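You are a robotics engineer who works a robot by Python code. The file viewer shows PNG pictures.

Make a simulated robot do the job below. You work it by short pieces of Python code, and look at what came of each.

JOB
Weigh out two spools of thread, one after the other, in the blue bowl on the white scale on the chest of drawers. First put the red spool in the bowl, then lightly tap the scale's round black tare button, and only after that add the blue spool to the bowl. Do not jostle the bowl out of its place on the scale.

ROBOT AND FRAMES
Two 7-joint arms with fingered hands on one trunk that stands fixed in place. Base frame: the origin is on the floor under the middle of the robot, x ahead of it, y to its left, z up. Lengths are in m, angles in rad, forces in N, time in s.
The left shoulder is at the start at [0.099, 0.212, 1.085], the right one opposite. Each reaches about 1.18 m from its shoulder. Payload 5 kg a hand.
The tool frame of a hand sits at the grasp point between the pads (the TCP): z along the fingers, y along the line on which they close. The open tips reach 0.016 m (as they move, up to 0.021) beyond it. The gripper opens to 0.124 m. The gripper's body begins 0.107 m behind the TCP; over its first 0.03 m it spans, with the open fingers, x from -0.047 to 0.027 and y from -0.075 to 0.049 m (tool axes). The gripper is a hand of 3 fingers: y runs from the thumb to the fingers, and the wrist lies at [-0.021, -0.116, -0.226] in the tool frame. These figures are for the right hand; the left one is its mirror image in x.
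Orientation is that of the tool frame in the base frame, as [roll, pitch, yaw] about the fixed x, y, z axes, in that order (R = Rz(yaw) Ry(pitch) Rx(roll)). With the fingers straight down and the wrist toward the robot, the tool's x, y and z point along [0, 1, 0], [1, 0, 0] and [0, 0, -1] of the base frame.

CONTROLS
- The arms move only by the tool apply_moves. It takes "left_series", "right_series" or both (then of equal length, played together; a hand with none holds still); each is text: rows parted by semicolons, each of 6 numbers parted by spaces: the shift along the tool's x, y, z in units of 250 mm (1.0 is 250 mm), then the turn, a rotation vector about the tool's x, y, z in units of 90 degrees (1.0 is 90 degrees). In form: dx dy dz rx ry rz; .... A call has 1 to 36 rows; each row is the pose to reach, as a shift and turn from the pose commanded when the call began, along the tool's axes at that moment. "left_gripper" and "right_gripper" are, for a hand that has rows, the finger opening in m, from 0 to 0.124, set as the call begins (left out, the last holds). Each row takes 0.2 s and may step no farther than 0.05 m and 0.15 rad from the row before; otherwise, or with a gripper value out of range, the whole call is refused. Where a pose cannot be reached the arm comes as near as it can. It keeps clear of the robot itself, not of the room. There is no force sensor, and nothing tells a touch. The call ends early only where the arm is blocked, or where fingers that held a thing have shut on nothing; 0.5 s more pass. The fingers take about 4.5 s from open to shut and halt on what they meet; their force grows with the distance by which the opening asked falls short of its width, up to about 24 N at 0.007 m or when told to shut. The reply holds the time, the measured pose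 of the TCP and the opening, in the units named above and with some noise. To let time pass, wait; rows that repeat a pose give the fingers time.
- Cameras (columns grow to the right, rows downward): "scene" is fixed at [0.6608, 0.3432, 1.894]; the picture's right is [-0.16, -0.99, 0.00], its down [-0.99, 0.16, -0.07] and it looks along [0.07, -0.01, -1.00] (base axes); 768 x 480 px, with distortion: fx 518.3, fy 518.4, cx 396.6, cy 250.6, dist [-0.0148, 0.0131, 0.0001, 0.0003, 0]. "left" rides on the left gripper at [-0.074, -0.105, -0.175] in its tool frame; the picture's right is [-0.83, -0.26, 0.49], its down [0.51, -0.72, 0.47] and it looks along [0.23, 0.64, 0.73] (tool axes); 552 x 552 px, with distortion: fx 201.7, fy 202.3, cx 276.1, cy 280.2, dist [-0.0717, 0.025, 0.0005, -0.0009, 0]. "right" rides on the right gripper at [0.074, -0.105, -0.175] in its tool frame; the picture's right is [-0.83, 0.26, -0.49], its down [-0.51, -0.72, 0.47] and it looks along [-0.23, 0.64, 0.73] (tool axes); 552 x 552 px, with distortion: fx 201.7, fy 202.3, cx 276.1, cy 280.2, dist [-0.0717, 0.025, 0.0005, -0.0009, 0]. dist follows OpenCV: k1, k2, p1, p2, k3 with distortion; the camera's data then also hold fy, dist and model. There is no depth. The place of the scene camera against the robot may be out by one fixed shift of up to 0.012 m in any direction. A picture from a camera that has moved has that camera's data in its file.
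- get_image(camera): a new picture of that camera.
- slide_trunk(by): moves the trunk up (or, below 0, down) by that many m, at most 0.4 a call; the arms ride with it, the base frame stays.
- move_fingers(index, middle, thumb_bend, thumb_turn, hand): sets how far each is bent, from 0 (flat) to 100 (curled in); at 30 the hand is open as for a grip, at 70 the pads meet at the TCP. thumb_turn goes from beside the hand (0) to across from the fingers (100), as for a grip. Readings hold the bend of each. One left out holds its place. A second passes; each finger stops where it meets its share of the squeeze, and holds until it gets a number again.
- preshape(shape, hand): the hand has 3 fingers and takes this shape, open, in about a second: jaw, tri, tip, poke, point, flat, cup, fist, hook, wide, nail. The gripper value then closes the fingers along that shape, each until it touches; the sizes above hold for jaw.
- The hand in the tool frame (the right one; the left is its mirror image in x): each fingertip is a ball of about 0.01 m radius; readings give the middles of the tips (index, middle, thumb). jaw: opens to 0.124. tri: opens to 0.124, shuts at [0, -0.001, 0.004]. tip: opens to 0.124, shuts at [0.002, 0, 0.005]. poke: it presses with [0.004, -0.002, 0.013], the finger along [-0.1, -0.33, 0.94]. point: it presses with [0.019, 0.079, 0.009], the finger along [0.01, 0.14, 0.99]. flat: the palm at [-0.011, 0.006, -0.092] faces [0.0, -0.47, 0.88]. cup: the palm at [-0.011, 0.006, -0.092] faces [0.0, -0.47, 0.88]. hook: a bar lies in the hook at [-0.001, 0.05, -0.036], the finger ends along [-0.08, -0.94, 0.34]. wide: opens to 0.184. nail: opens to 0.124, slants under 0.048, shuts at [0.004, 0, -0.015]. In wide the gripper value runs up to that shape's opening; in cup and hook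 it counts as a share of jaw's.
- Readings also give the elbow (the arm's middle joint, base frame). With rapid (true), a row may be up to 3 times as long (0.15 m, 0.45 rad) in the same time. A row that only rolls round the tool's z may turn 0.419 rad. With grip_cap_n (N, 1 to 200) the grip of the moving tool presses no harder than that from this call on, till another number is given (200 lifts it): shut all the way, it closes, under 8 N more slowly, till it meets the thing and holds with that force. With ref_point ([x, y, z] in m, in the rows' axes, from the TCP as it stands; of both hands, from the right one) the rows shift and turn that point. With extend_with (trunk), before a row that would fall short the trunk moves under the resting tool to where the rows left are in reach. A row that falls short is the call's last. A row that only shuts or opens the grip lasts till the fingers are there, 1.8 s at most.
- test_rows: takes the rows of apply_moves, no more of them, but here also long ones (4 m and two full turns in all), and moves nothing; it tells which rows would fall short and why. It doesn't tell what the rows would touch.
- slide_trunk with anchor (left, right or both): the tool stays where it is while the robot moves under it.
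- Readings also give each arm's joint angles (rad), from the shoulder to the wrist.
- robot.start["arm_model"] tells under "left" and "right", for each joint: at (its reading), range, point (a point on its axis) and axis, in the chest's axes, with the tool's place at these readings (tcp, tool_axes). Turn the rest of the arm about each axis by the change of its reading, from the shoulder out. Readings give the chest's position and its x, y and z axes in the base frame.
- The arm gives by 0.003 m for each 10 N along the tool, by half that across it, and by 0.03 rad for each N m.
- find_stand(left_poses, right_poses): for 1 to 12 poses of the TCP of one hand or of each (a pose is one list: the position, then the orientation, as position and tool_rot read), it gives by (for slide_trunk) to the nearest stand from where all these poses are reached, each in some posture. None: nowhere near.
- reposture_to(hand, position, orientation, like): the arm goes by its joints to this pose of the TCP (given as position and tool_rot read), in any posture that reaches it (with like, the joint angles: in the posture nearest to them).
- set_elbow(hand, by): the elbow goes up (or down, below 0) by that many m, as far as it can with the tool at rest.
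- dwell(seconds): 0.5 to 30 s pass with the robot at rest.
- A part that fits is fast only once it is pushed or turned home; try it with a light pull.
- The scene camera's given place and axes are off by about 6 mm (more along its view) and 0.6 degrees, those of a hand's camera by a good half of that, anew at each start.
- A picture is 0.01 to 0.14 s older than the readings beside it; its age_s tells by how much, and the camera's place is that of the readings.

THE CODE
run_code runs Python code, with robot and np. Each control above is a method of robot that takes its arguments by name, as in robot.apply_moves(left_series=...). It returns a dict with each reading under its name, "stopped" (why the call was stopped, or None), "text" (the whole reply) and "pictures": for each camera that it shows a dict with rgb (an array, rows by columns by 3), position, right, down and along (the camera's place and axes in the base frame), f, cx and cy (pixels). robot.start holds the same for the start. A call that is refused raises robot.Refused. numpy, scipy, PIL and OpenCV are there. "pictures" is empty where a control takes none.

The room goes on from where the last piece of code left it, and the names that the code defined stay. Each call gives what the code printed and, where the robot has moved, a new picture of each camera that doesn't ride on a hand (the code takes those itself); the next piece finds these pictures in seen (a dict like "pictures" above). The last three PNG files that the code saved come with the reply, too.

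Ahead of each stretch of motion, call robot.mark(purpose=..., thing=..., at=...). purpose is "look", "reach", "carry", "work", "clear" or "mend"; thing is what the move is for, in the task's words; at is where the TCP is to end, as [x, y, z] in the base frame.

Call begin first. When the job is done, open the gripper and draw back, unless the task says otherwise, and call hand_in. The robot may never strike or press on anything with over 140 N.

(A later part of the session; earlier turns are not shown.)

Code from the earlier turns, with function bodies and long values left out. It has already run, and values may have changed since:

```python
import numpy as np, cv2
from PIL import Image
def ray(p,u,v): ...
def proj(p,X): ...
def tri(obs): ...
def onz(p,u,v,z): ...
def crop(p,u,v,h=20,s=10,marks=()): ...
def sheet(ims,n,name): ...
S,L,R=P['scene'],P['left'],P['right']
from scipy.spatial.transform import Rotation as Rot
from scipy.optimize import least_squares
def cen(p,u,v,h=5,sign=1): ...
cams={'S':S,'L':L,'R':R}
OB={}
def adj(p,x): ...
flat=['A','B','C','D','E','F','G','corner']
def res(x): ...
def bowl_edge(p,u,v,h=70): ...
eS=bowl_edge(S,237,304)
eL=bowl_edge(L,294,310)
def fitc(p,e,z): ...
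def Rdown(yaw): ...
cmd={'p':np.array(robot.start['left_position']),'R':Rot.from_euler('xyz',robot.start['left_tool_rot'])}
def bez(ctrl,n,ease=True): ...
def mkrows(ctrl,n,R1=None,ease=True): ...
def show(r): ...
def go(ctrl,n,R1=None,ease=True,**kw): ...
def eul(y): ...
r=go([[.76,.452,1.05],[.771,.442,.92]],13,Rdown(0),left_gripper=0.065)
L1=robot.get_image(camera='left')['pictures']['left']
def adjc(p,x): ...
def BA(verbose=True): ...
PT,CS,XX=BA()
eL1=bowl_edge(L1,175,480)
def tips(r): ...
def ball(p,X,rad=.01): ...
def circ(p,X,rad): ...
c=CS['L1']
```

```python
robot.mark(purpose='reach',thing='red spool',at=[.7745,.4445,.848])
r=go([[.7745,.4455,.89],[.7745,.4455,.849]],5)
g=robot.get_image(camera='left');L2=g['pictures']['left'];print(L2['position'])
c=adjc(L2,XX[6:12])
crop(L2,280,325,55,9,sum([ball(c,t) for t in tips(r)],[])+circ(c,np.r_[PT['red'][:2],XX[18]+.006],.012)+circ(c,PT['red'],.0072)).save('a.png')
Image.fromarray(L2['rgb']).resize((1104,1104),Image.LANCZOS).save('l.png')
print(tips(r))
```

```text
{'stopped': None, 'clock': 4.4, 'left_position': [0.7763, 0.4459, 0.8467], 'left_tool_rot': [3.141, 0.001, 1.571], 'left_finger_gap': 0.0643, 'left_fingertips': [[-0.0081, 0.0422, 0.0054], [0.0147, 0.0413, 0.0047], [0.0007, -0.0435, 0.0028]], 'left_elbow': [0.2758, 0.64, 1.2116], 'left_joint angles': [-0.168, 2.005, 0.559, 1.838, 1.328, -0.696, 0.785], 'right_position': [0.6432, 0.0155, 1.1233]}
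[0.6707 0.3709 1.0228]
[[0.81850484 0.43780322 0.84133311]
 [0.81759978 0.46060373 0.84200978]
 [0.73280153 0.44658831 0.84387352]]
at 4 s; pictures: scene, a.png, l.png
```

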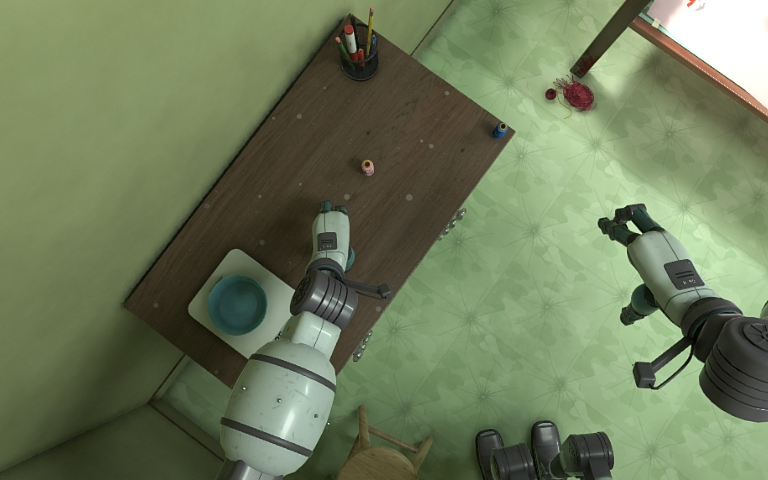

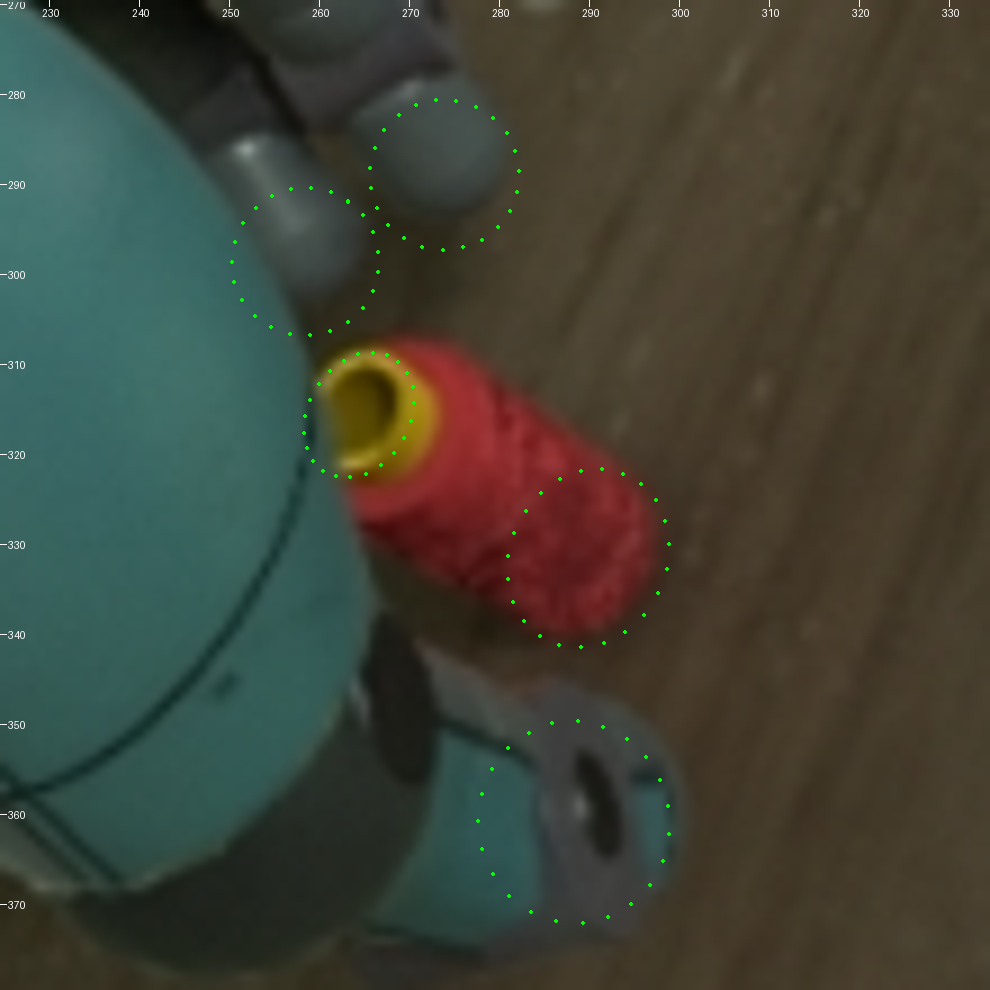

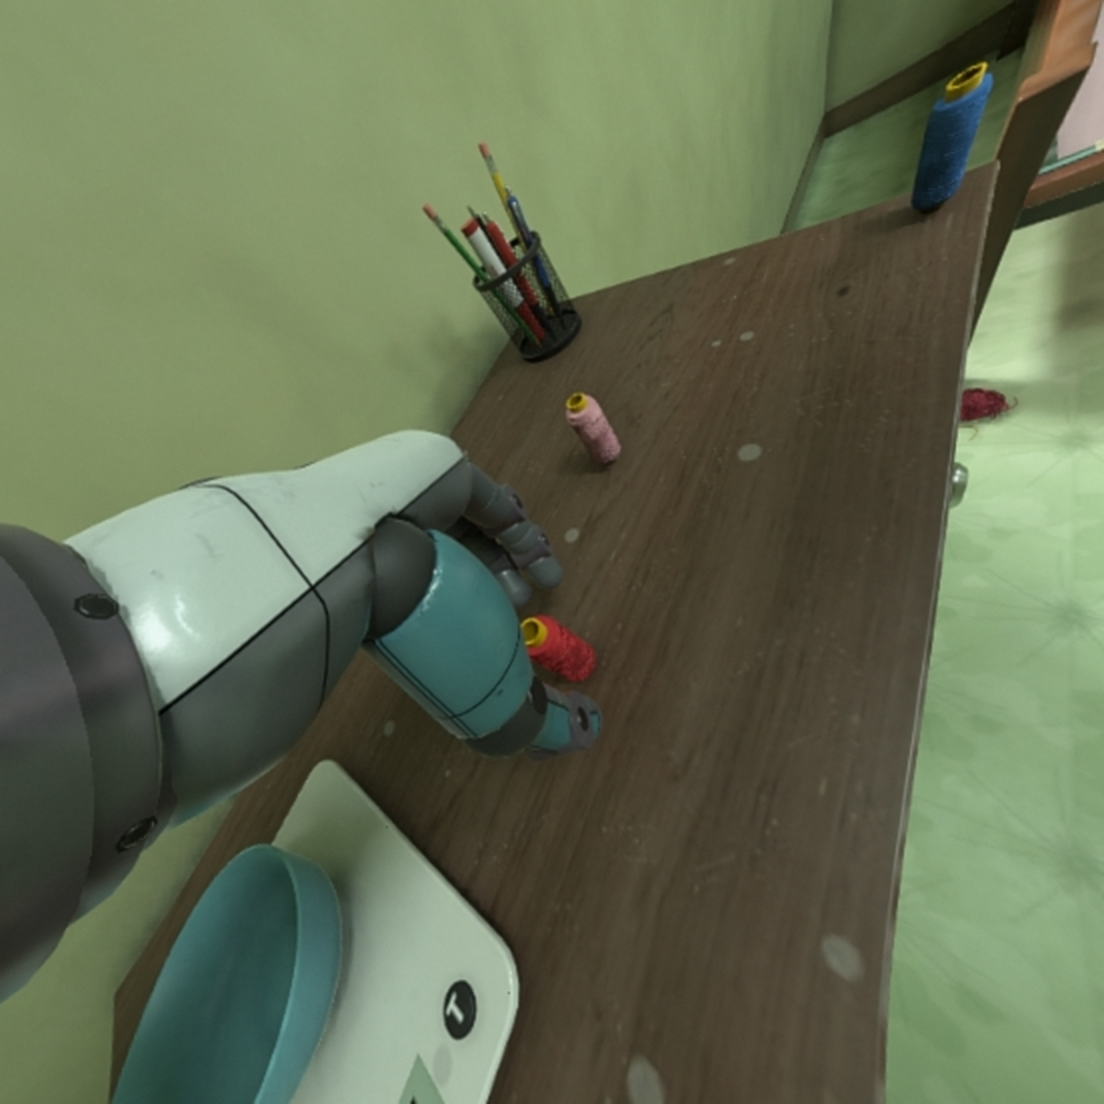

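```python
r=go([cmd['p'].copy()],2,left_gripper=0.0,grip_cap_n=6)
g=robot.get_image(camera='left');L3=g['pictures']['left'];print(L3['position'],g.keys())
c=adjc(L3,XX[6:12])
crop(L3,280,325,55,9,sum([ball(c,t) for t in tips(r)],[])+circ(c,np.r_[PT['red'][:2],XX[18]+.006],.012)+circ(c,PT['red'],.0072)).save('a.png')
print(tips(r));print(r['text'])
```

```text
{'stopped': None, 'clock': 7.3, 'left_position': [0.7763, 0.4458, 0.847], 'left_tool_rot': [3.141, 0.001, 1.571], 'left_finger_gap': 0.0148, 'left_fingertips': [[-0.0081, 0.0142, 0.0049], [0.016, 0.0136, 0.0054], [0.0003, -0.0209, 0.0045]], 'left_elbow': [0.2758, 0.64, 1.2116], 'left_joint angles': [-0.166, 2.004, 0.559, 1.838, 1.328, -0.696, 0.785], 'right_position': [0.6432, 0.0155, 1.1232]}
[0.6706 0.371  1.0231] dict_keys(['stopped', 'text', 'taken', 'pictures'])
[[0.79050455 0.43769801 0.84211652]
 [0.78989994 0.46179737 0.84159206]
 [0.75540261 0.44609123 0.84248732]]
clock: 7.3
left_position: [0.7763, 0.4458, 0.847]
left_tool_rot: [3.141, 0.001, 1.571]
left_finger_gap: 0.0148
left_shape: jaw
left_bend: [67.0, 67.0, 63.0, 100.0]
left_fingertips: [[-0.0081, 0.0142, 0.0049], [0.016, 0.0136, 0.0054], [0.0003, -0.0209, 0.0045]]
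left_joint angles: [-0.166, 2.004, 0.559, 1.838, 1.328, -0.696, 0.785]
left_elbow: [0.2758, 0.64, 1.2116]
right_position: [0.6432, 0.0155, 1.1232]
right_tool_rot: [3.14, -0.002, 1.571]
right_finger_gap: 0.124
right_shape: jaw
right_bend: [30.0, 30.0, 30.0, 97.0]
right_fingertips: [[0.0088, 0.071, 0.0037], [-0.0163, 0.0722, 0.0049], [0.0002, -0.072, 0.002]]
right_joint angles: [2.396, 0.51, -1.164, 2.042, -1.857, 1.892, -1.738]
right_elbow: [0.5241, -0.417, 1.184]
left joints allow a turn about the tool's z of: [3.316, -2.618]
trunk travel left (down, up): [-0.274, 0.289]
chest position: [0.0829, -0.0007, 1.0967]
chest axes: [[0.8068, 0.0, -0.5908], [0.0, 1.0, 0.0], [0.5908, 0.0, 0.8068]]
at 7 s; pictures: scene, a.png
```

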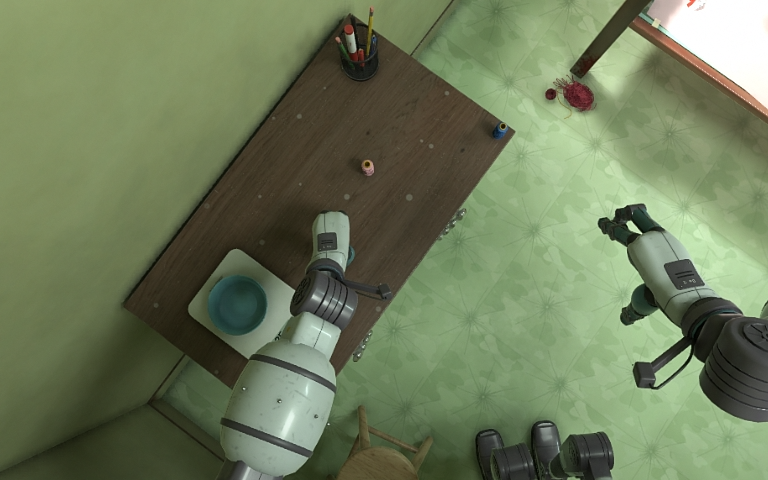

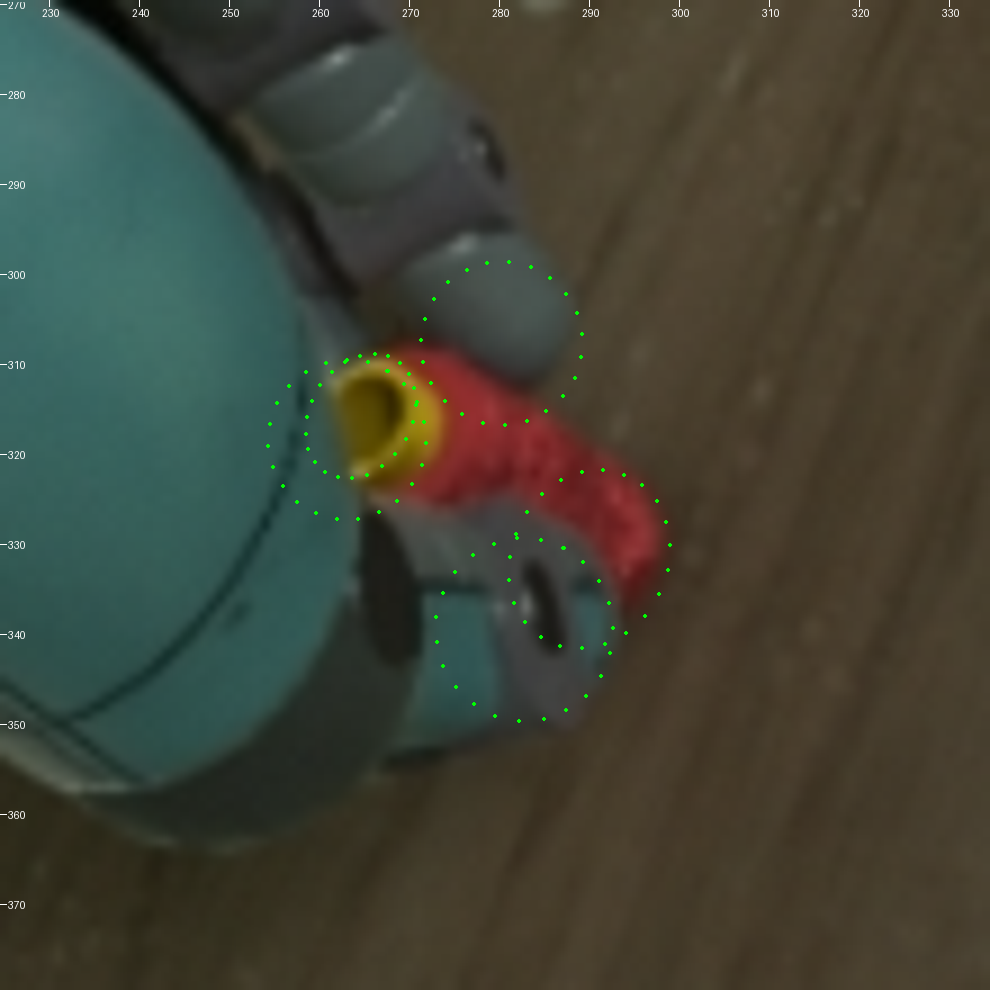

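```python
robot.mark(purpose='carry',thing='red spool',at=[.677,.675,.87])
r=go([[.7745,.4455,.99],[.677,.675,1.01],[.677,.675,.888]],16)
g=robot.get_image(camera='left');L4=g['pictures']['left'];print(L4['position'])
c=adjc(L4,XX[6:12])
crop(L4,295,340,70,7,circ(c,[.680,.6635,.866],.06)+circ(c,[.680,.6635,.826],.028)).save('a.png')
Image.fromarray(L4['rgb']).resize((1104,1104),Image.LANCZOS).save('l.png')
```

```text
{'stopped': None, 'clock': 11.0, 'left_position': [0.6789, 0.6727, 0.8869], 'left_tool_rot': [3.141, 0.001, 1.571], 'left_finger_gap': 0.0127, 'left_fingertips': [[-0.0086, 0.0137, 0.0045], [0.0154, 0.0141, 0.0047], [0.0003, -0.0209, 0.0045]], 'left_elbow': [0.122, 0.691, 1.0644], 'left_joint angles': [0.204, 1.51, 0.541, 1.674, 1.477, -1.045, 0.082], 'right_position': [0.6431, 0.0156, 1.1233]}
[0.5741 0.5995 1.0634]
at 11 s; pictures: scene, a.png, l.png
```

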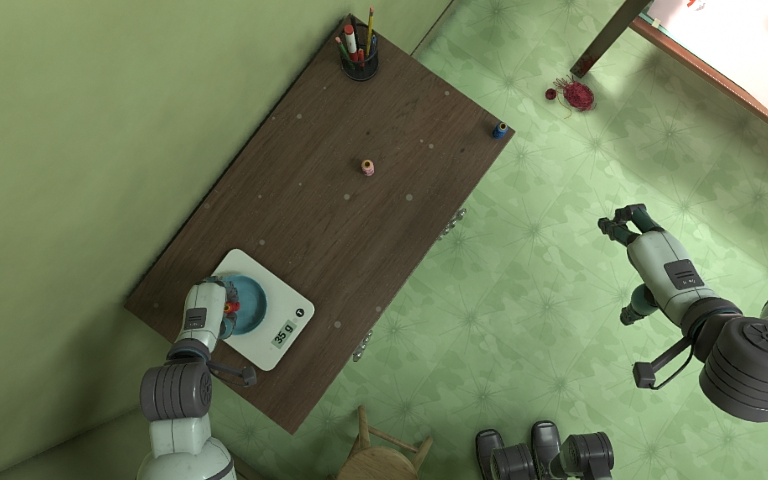

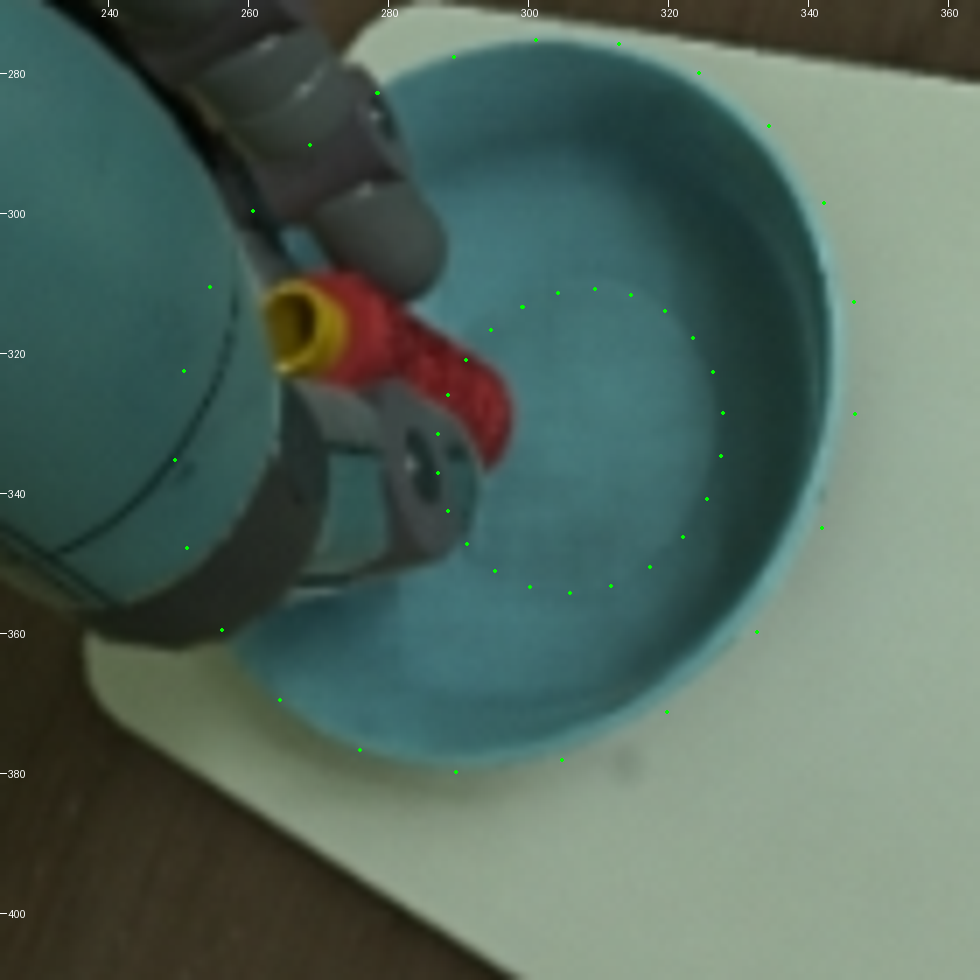

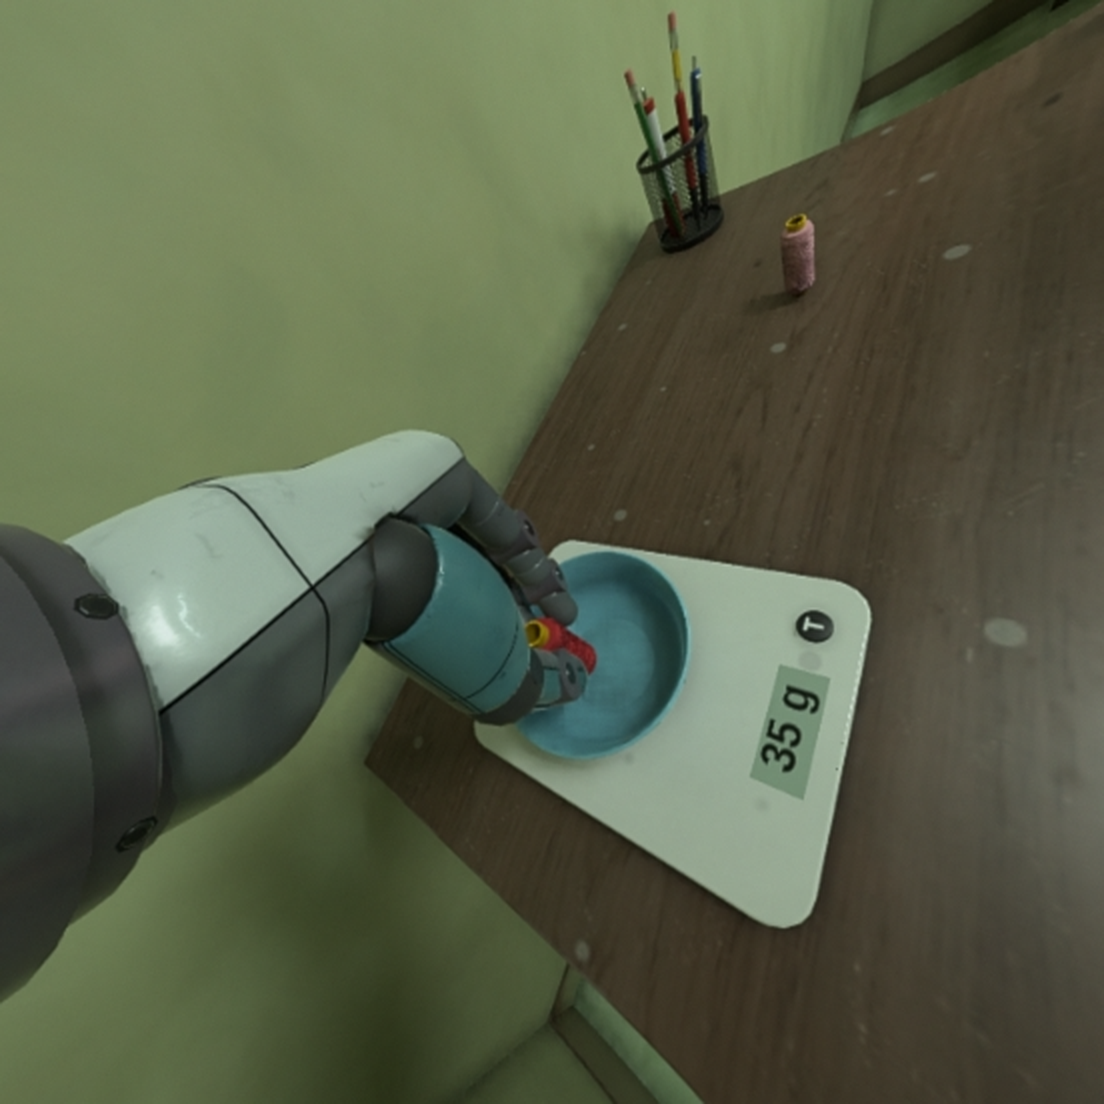

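```python
def stretch(p,lo,hi):
    q=dict(p);q['rgb']=np.clip((cv2.GaussianBlur(p['rgb'].astype(float),(0,0),.8)-lo)*255/(hi-lo),0,255).astype(np.uint8);return q
sheet([crop(L4,403,325,25,10),crop(L4,390,385,25,10),crop(stretch(L4,70,135),308,333,25,10),crop(L2,222,515,25,10),crop(L2,482,45,25,10),crop(L4,398,125,25,10)],3,'a.png')
```

```text
at 11 s; pictures: a.png
```

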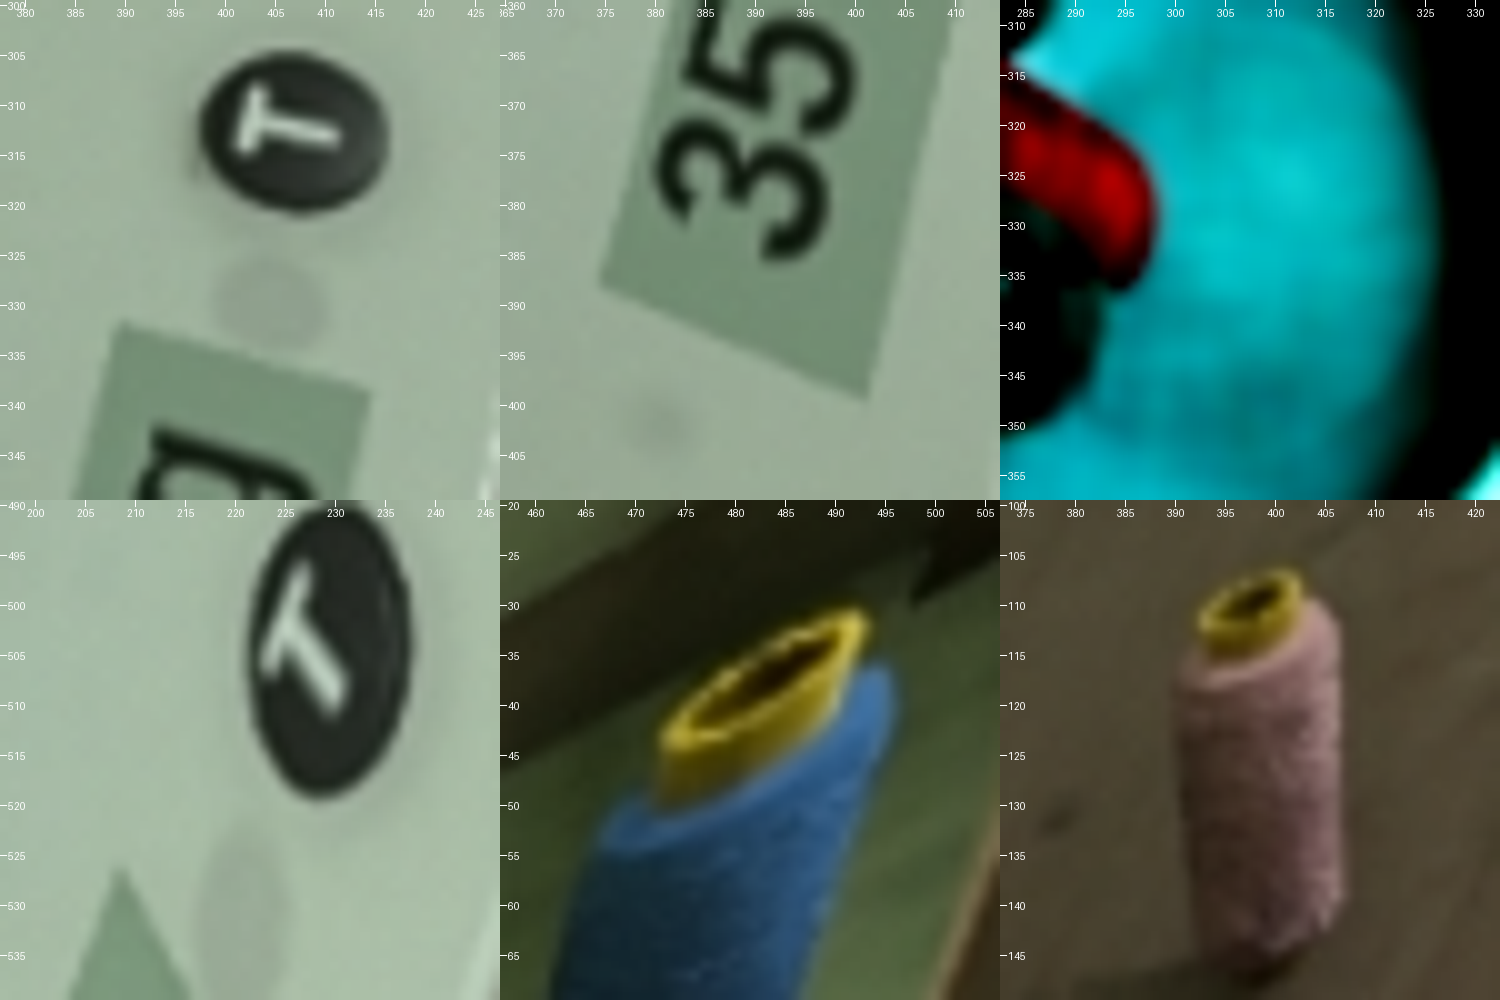

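```python
cams['L2']=L2;cams['L4']=L4
for k,uv,h in[('A',(749,452),9),('B',(572,535),6),('C',(746,336),6),('E',(843,957),16)]:
    OB[k]['L2']=cen(L2,uv[0]/2-.25,uv[1]/2-.25,h)
OB['F']['L2']=cen(L2,194.3,364,6)
for k,uv,h in[('A',(957,252),10),('B',(778,347.5),7),('C',(927,177.5),7),('D',(1005,632),14),('F',(620,515),6),('G',(622,327),4)]:
    OB[k]['L4']=cen(L4,uv[0]/2-.25,uv[1]/2-.25,h)
OB['btn']['L4']=(406.8,312.7);OB['btn']['L2']=(229.4,504.6)
OB['d1']['L4']=(389.4,331.5);OB['d4']['L4']=(414.7,338.5);OB['d2']['L4']=(401.3,399.6);OB['d3']['L4']=(374.3,388)
OB['d1']['L2']=(208.5,525.7);OB['blue']['L2']=(482.7,37.4);OB['pink']['L4']=(397.6,109.4);OB['red']['L2']=(264.3,315.1)
OB['Tj']={'L1':(262.4,475.6),'L2':(225.1,501.2),'L4':(402.6,311.5)}
OB['Tf']={'L1':(267.7,481),'L2':(230.4,509.5),'L4':(411.3,313.2)}
PT,CS,XX=BA()
eL4=bowl_edge(L4,310,330)
eL4=eL4[(eL4[:,0]>285)|(eL4[:,1]>368)&(eL4[:,0]>265)]
for z in(.865,.867,.869,.871,.875):print(z,fitc(CS['S'],eS,z),fitc(CS['L'],eL,z),fitc(CS['L4'],eL4,z))
```

```text
17.886662838648647 117 [[ 0.0038  0.0011  0.0031  0.0013 -0.0061  0.0032]
 [-0.0015  0.0016  0.0006 -0.0017 -0.0035  0.0051]
 [-0.0001 -0.0023  0.0003 -0.0017 -0.0028 -0.0008]] z [0.80309437 0.82141281] [0.00211475 0.00210128]
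[[ 0.0001  0.0002 -0.      0.0011  0.      0.0004]
 [ 0.0002  0.0002  0.0001  0.0002  0.     -0.0009]
 [-0.0002 -0.      0.0001 -0.      0.0003  0.0003]
 [-0.0001 -0.0002 -0.0002 -0.0008 -0.0003  0.    ]]
corner [0.959  0.0438 0.8031] [0.0026 0.0024 0.0021]
red [0.7766 0.4481 0.8653] [0.0021 0.002  0.0021]
blue [0.9575 0.0836 0.8653] [0.0024 0.0022 0.0021]
pink [0.9219 0.3683 0.8654] [0.0022 0.002  0.0021]
btn [0.6461 0.5525 0.8222] [0.0021 0.002  0.0021]
bowlbot [0.6821 0.665  0.8258] [0.0025 0.0025 0.0043]
d1 [0.6372 0.5787 0.8214] [0.0021 0.002  0.0021]
d2 [0.5782 0.6042 0.8214] [0.0021 0.002  0.0021]
d3 [0.595  0.6209 0.8213] [0.0021 0.0021 0.0021]
d4 [0.6203 0.5621 0.8215] [0.0021 0.002  0.0021]
Tj [0.649  0.5556 0.8239] [0.0021 0.002  0.0021]
Tf [0.6431 0.5497 0.8242] [0.0021 0.002  0.0021]
0.865 [0.6809 0.6646 0.0599] [0.6812 0.6642 0.0606] [0.681  0.6633 0.0588]
0.867 [0.6809 0.6639 0.0598] [0.68   0.6636 0.0603] [0.6799 0.6626 0.0582]
0.869 [0.6809 0.6633 0.0597] [0.6787 0.663  0.06  ] [0.6788 0.662  0.0576]
0.871 [0.6809 0.6627 0.0596] [0.6775 0.6624 0.0597] [0.6777 0.6614 0.057 ]
0.875 [0.6808 0.6615 0.0593] [0.675  0.6613 0.059 ] [0.6755 0.6601 0.0557]
at 11 s; pictures: none, as the robot has not moved
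```

```python
r=go([[.675,.679,.8705]],4)
def look(tag='l'):
    g=robot.get_image(camera='left');p=g['pictures']['left'];print(p['position'])
    crop(p,335,335,100,5).save(tag+'.png');return p
L5=look()
```

```text
{'stopped': None, 'clock': 12.3, 'left_position': [0.6772, 0.678, 0.8719], 'left_tool_rot': [3.139, 0.001, 1.571], 'left_finger_gap': 0.015, 'left_fingertips': [[-0.0086, 0.0137, 0.0045], [0.0154, 0.0141, 0.0047], [-0.0014, -0.0214, 0.0025]], 'left_elbow': [0.1203, 0.6895, 1.0572], 'left_joint angles': [0.197, 1.496, 0.525, 1.669, 1.47, -1.021, 0.07], 'right_position': [0.6429, 0.0154, 1.1234]}
[0.5719 0.6039 1.0478]
at 12 s; pictures: scene, l.png
```

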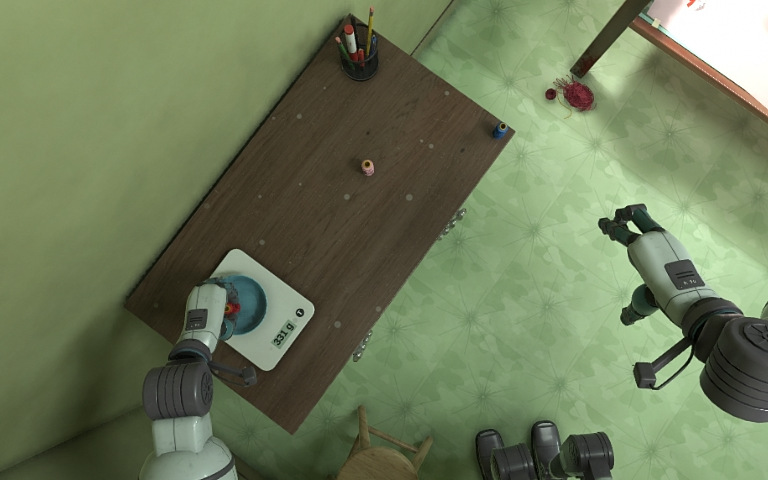

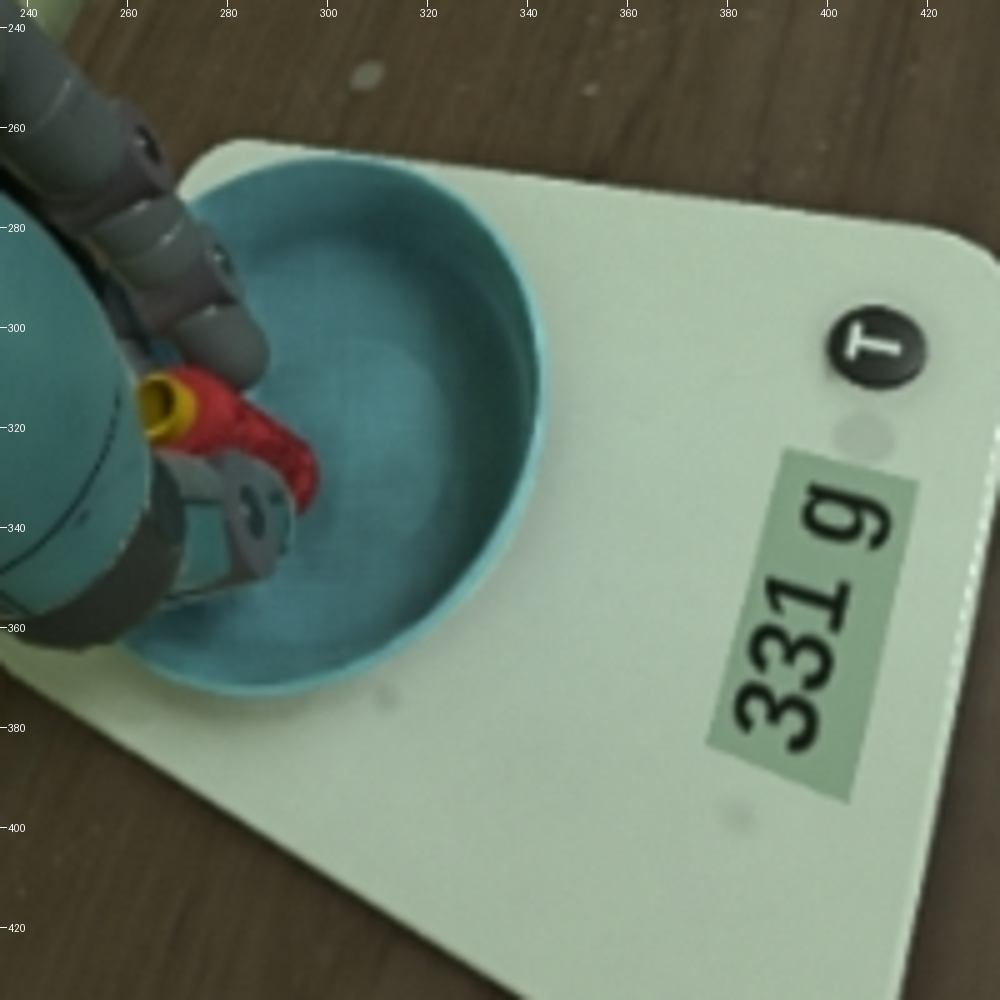

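```python
robot.mark(purpose='clear',thing='red spool',at=[.675,.679,.94])
r=go([[.675,.679,.872]],2,ease=False,left_gripper=0.04)
L6=look()
```

```text
{'stopped': None, 'clock': 14.1, 'left_position': [0.677, 0.6789, 0.8725], 'left_tool_rot': [3.141, 0.001, 1.571], 'left_finger_gap': 0.0404, 'left_fingertips': [[-0.0092, 0.0295, 0.0051], [0.0146, 0.0295, 0.0049], [-0.0002, -0.0305, 0.004]], 'left_elbow': [0.1203, 0.6895, 1.0572], 'left_joint angles': [0.199, 1.496, 0.525, 1.667, 1.471, -1.023, 0.068], 'right_position': [0.6431, 0.0155, 1.1233]}
[0.571  0.6047 1.0472]
at 14 s; pictures: scene, l.png
```

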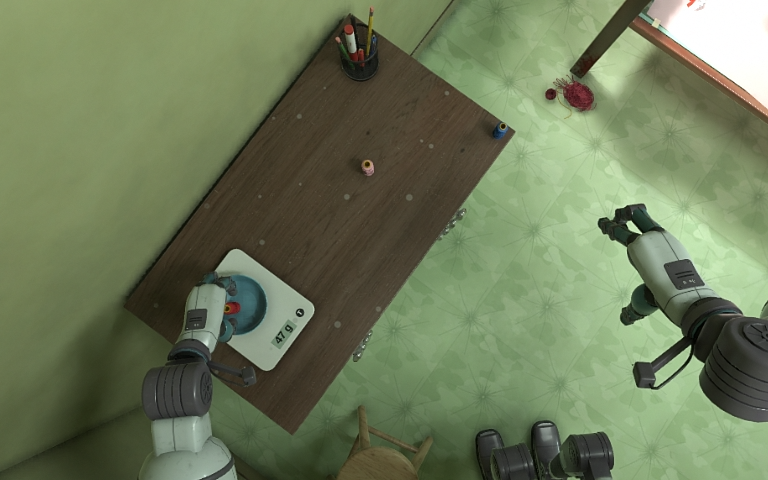

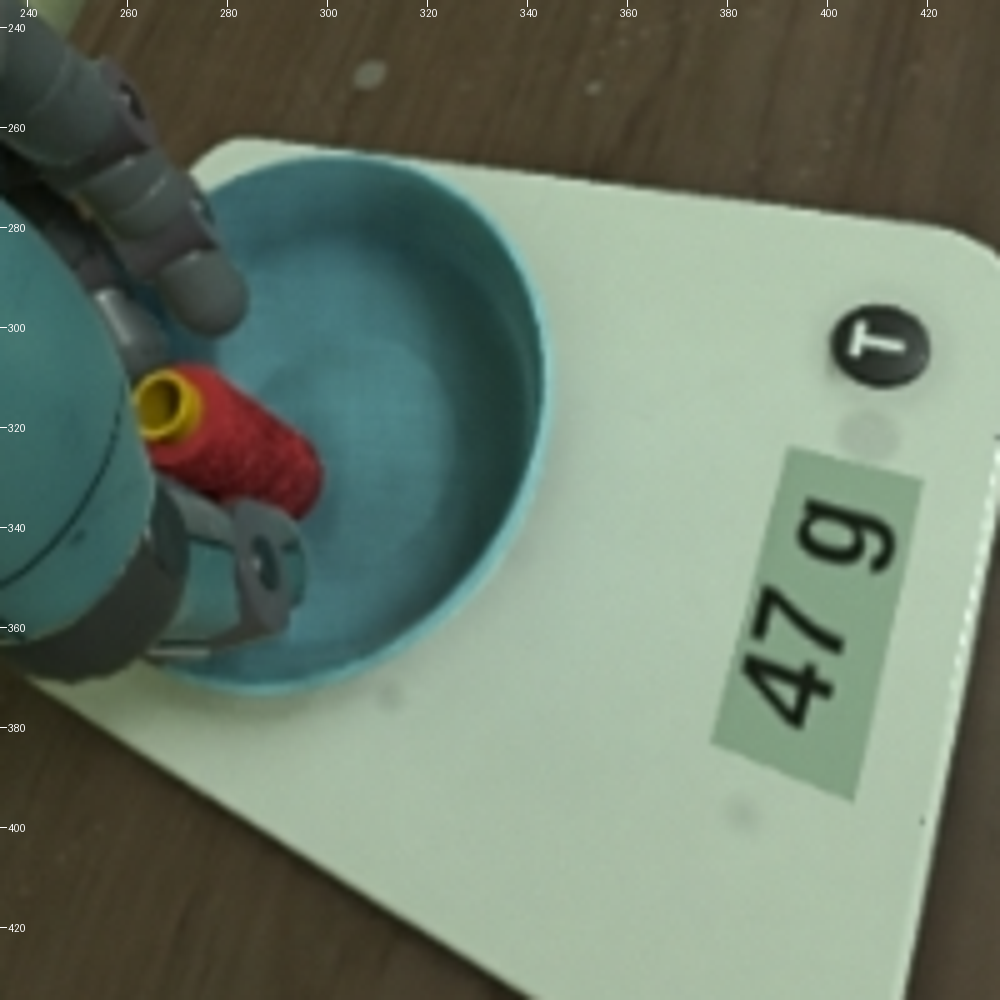

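```python
robot.mark(purpose='reach',thing='tare button',at=[.646,.558,.872])
r=go([[.675,.679,.98],[.65,.565,.98],[.646,.558,.872]],11)
r=robot.preshape(shape='poke',hand='left');show(r)
g=robot.get_image(camera='left');L7=g['pictures']['left'];print(L7['position'])
c=adjc(L7,XX[6:12]);print(tips(r))
crop(L7,280,325,55,9,sum([ball(c,t) for t in tips(r)],[])+circ(c,[.6461,.5525,.824],.009)).save('a.png')
Image.fromarray(L7['rgb']).resize((1104,1104),Image.LANCZOS).save('l.png')
```

```text
{'stopped': None, 'clock': 16.7, 'left_position': [0.6486, 0.5585, 0.8728], 'left_tool_rot': [3.141, 0.001, 1.571], 'left_finger_gap': 0.0404, 'left_fingertips': [[-0.0092, 0.0295, 0.0051], [0.0146, 0.0295, 0.0049], [-0.0002, -0.0305, 0.004]], 'left_elbow': [0.1042, 0.6872, 1.0358], 'left_joint angles': [0.164, 1.44, 0.586, 1.974, 1.288, -1.114, 0.368], 'right_position': [0.6434, 0.0157, 1.123]}
{'stopped': None, 'clock': 18.3, 'left_position': [0.6482, 0.5586, 0.8732], 'left_tool_rot': [3.139, 0.001, 1.571], 'left_finger_gap': 0.0002, 'left_fingertips': [[-0.0035, 0.0066, 0.0064], [0.0133, -0.0051, -0.05], [-0.0147, -0.0022, -0.047]], 'left_elbow': [0.1062, 0.6891, 1.0333], 'left_joint angles': [0.164, 1.438, 0.588, 1.974, 1.288, -1.114, 0.367], 'right_position': [0.643, 0.0156, 1.1233]}
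[0.5412 0.4841 1.0492]
[[0.65481728 0.55509497 0.86682064]
 [0.64296767 0.57194891 0.92317328]
 [0.64588114 0.54394653 0.92020881]]
at 18 s; pictures: scene, a.png, l.png
```

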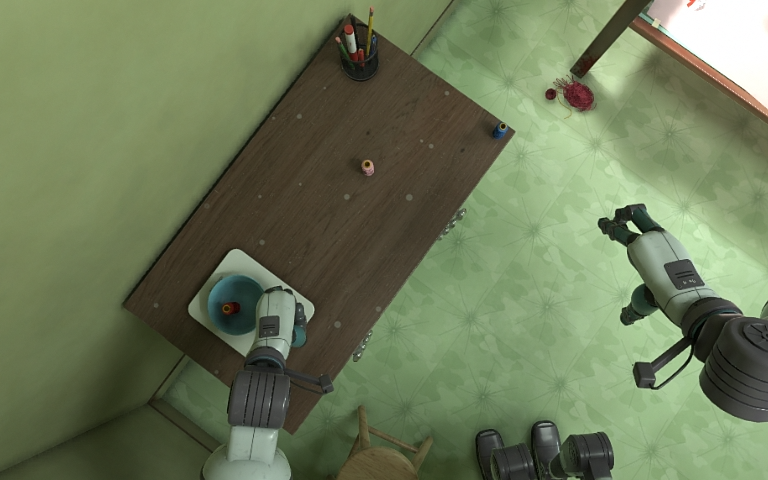

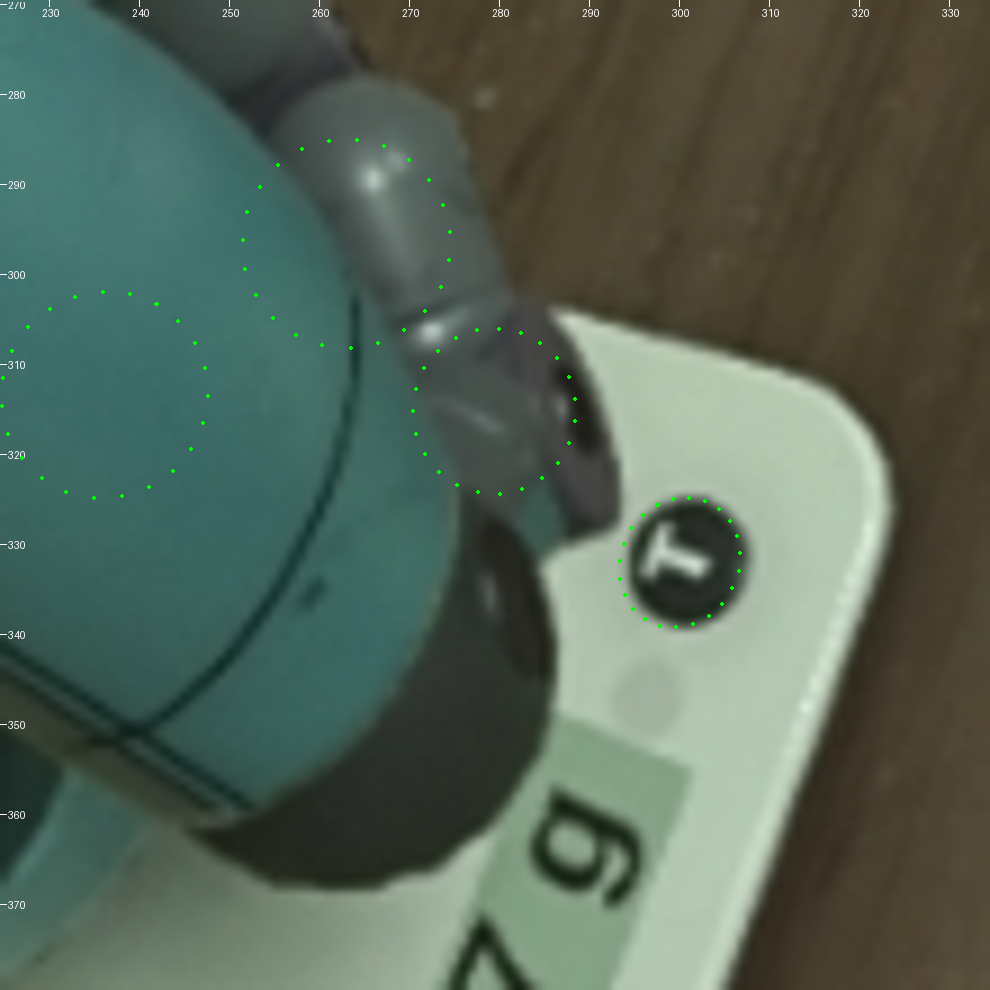

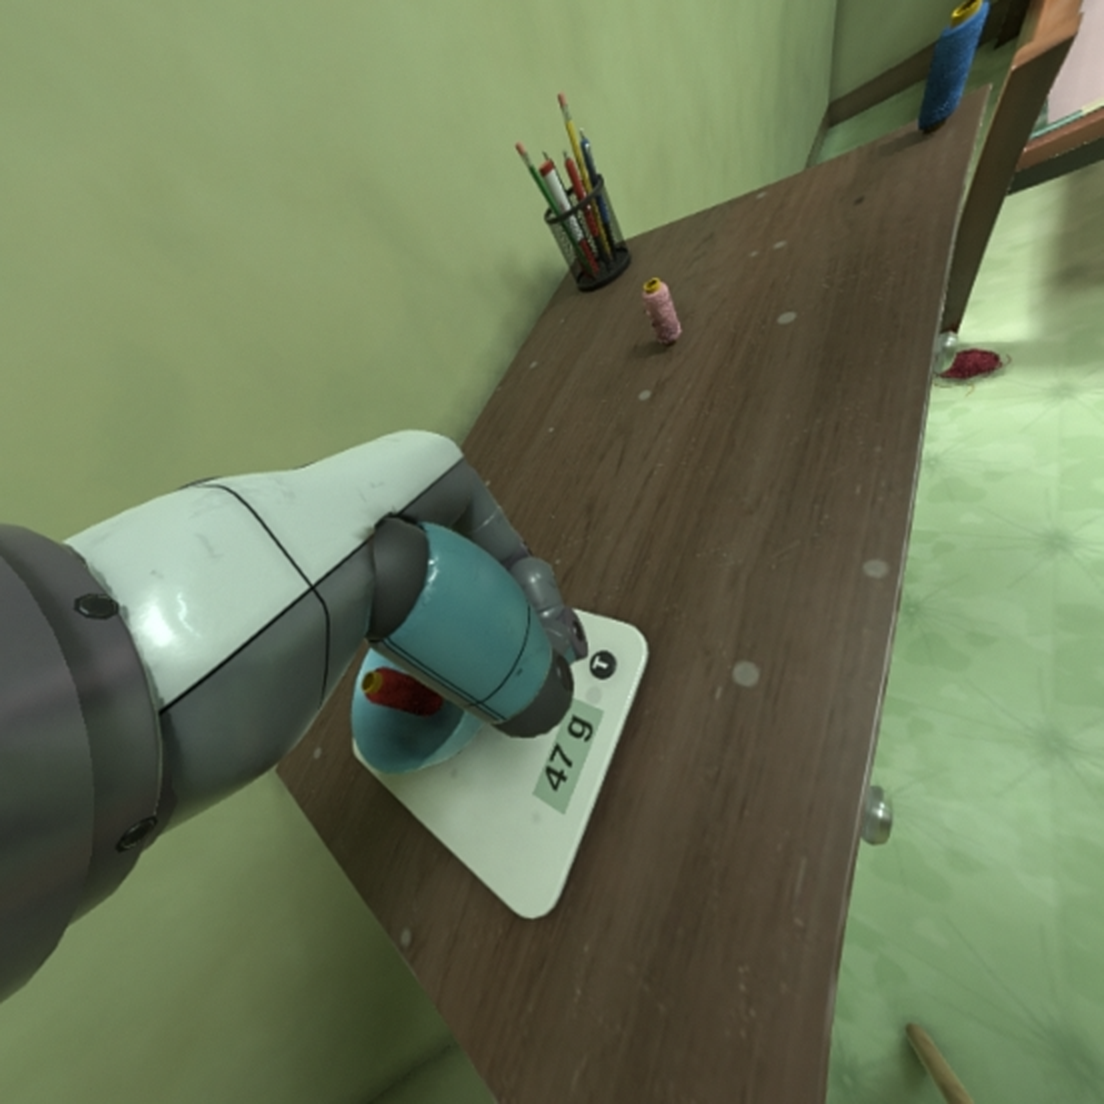

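```python
st=robot.start
def tipsh(r,h):return np.array(r[h+'_position'])+Rot.from_euler('xyz',r[h+'_tool_rot']).apply(np.array(r[h+'_fingertips']))
ml=sum([ball(CS['L'],t,.009) for t in tipsh(st,'left')],[]);mr=sum([ball(CS['R'],t,.009) for t in tipsh(st,'right')],[])
sheet([crop(L,260,270,25,12,ml),crop(R,293,273,25,12,mr),crop(L,296,390,25,12,ml),crop(R,256,395,25,12,mr)],2,'a.png')
```

```text
at 18 s; pictures: a.png
```

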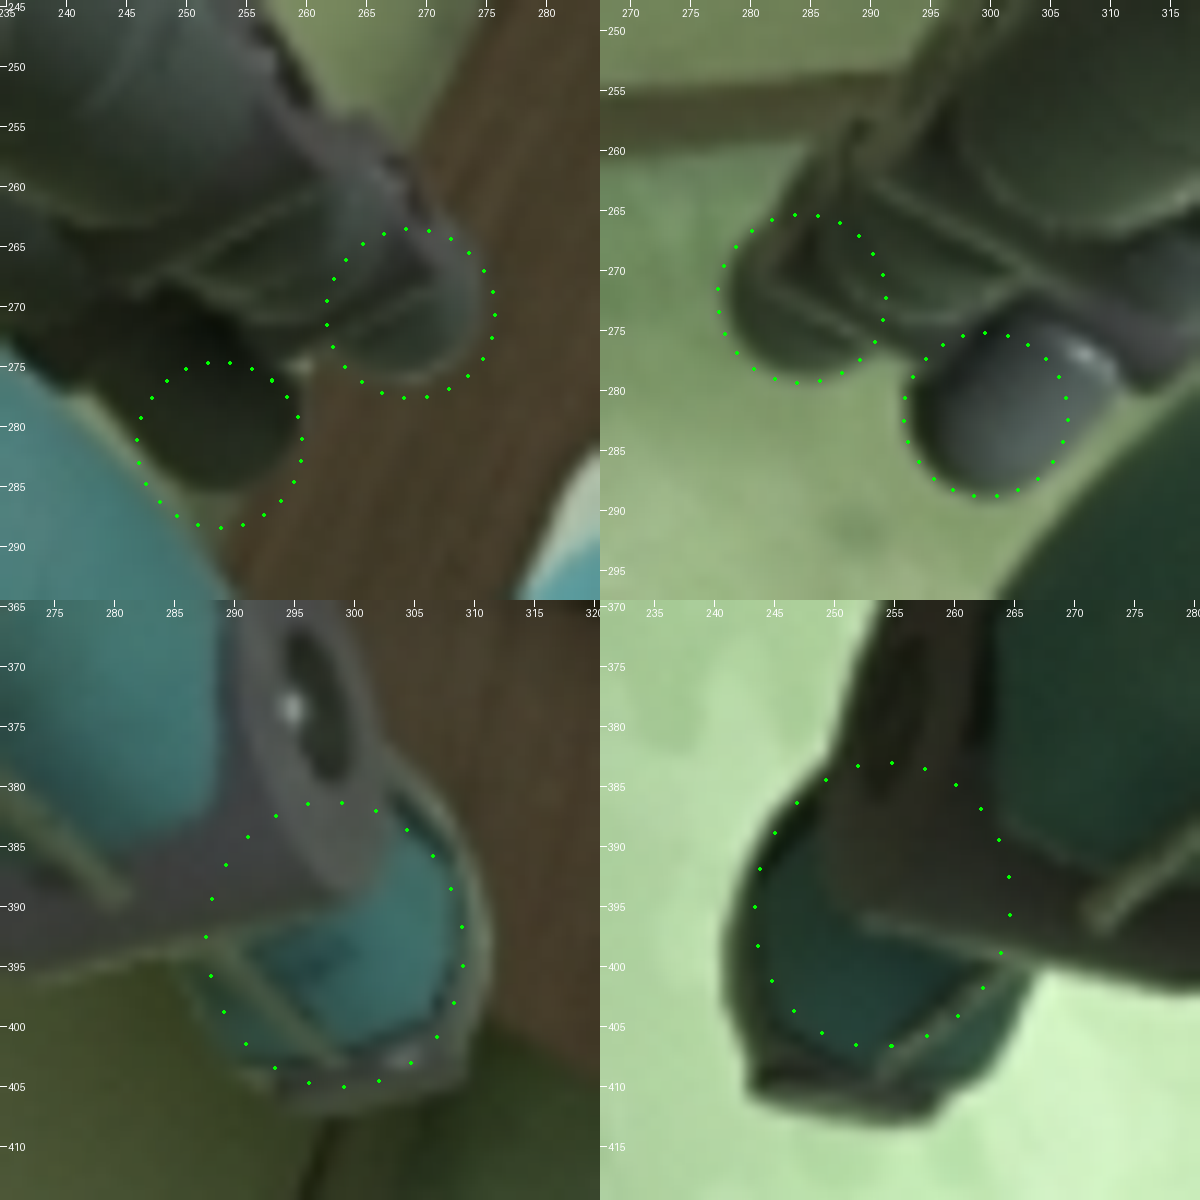

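```python
def tool2w(p,t,hand='left'):
    # tool point to world through the picture's own nominal camera pose
    p0=L if hand=='left' else R
    M0=np.array([p0['right'],p0['down'],p0['along']]).T;M=np.array([p['right'],p['down'],p['along']]).T
    R0=Rot.from_euler('xyz',st[hand+'_tool_rot']).as_matrix()
    off=np.array([-.074 if hand=='left' else .074,-.105,-.175])
    return p['position']+M@M0.T@R0@(np.array(t)-off)
FIX=[('L',tool2w(L,st['left_fingertips'][0]),(267.5,268.7)),('L',tool2w(L,st['left_fingertips'][1]),(252.6,278.4)),
('R',tool2w(R,st['right_fingertips'][0],'right'),(284.8,271.6)),('R',tool2w(R,st['right_fingertips'][1],'right'),(299.8,281.8)),
('L1',tool2w(L1,[-0.0081,0.0422,0.0054]),(273.5,286)),('L1',tool2w(L1,[0.0147,0.0413,0.0047]),(257.7,295.3))]
cams['L7']=L7
for k,uv,h in[('A',(786,317),8),('B',(644,395),6),('C',(780,245),6),('D',(745,673),11),('E',(875,568),10)]:
    OB[k]['L7']=cen(L7,uv[0]/2-.25,uv[1]/2-.25,h)
OB['btn']['L7']=(301,332);OB['Tj']['L7']=(297.6,330.7);OB['Tf']['L7']=(303.3,333);OB['d4']['L7']=(301.5,354.7)
def BA():
    names=list(OB);Ls=[c for c in cams if c[0]=='L']
    X0=np.array([tri([(cams[c],*uv) for c,uv in OB[k].items()])[0] for k in names])
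    n0=20+6*len(Ls)
    def cs_(x):
        cs={'S':adj(S,x[:6]),'R':adj(R,x[12:18])}
        for i,c in enumerate(Ls):cs[c]=adj(adjc(cams[c],x[6:12]),x[20+6*i:26+6*i])
        return cs
    def res(x):
        cs=cs_(x);X=x[n0:].reshape(-1,3);r=[]
        for k,Xi in zip(names,X):
            for c,uv in OB[k].items(): r+=list((proj(cs[c],Xi)[0]-uv)/(0.6 if k in('corner','E','bowlbot') else 0.3))
            if k in flat:r.append((Xi[2]-x[18])/0.0003)
            if k in('d1','d2','d3','d4'):r.append((Xi[2]-x[19])/0.0003)
            if k=='red':r+=list((Xi[:2]-[.7747,.4495])/.001)
        for c,W,uv in FIX:
            q=cs['R'] if c=='R' else adjc(cams[c],x[6:12])
            r+=list((proj(q,W)[0]-uv)/.8)
        r+=list(x[:3]/np.array([.007,.007,.01]))+list(x[3:6]/.008)
        for i in(1,2):r+=list(x[6*i:6*i+3]/.0025)+list(x[6*i+3:6*i+6]/.005)
        for i in range(len(Ls)):r+=list(x[20+6*i:23+6*i]/.0005)+list(x[23+6*i:26+6*i]/.0015)
        return np.array(r)
    so=least_squares(res,np.r_[np.zeros(18),0.81,.83,np.zeros(6*len(Ls)),X0.ravel()],x_scale=.001)
    sd=np.sqrt(np.diag(np.linalg.inv(so.jac.T@so.jac)))
    PT=dict(zip(names,so.x[n0:].reshape(-1,3)))
    print(so.cost,len(so.fun)-len(so.x),so.x[:18].reshape(3,6).round(4),'z',so.x[18:20],sd[18:20])
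    for k,s in zip(names,sd[n0:].reshape(-1,3)):
        if len(k)>1:print(k,PT[k].round(4),s.round(4))
    return PT,cs_(so.x),so.x
PT,CS,XX=BA()
```

```text
23.866205811149165 149 [[ 0.0033  0.0024  0.0011  0.0008 -0.0048  0.0046]
 [-0.0006  0.0045  0.0011 -0.0029 -0.0035  0.0041]
 [-0.0002 -0.0015 -0.0007 -0.0027 -0.0002  0.0015]] z [0.80093048 0.81925765] [0.00117236 0.00118368]
corner [0.9575 0.0449 0.8009] [0.0016 0.0012 0.0012]
red [0.7746 0.4491 0.863 ] [0.0008 0.0006 0.0011]
blue [0.9559 0.0849 0.8632] [0.0014 0.0009 0.0013]
pink [0.92   0.3695 0.8631] [0.0011 0.0006 0.0012]
btn [0.6439 0.5533 0.8199] [0.0008 0.0007 0.0012]
bowlbot [0.6797 0.6659 0.8236] [0.0016 0.0016 0.0039]
d1 [0.635  0.5794 0.8193] [0.0008 0.0007 0.0012]
d2 [0.5759 0.6049 0.8193] [0.0009 0.0008 0.0012]
d3 [0.5927 0.6217 0.8192] [0.0009 0.0008 0.0012]
d4 [0.6181 0.5628 0.8193] [0.0008 0.0007 0.0012]
Tj [0.6467 0.5564 0.8216] [0.0008 0.0007 0.0012]
Tf [0.6408 0.5506 0.8218] [0.0008 0.0007 0.0012]
at 18 s; pictures: none, as the robot has not moved
```

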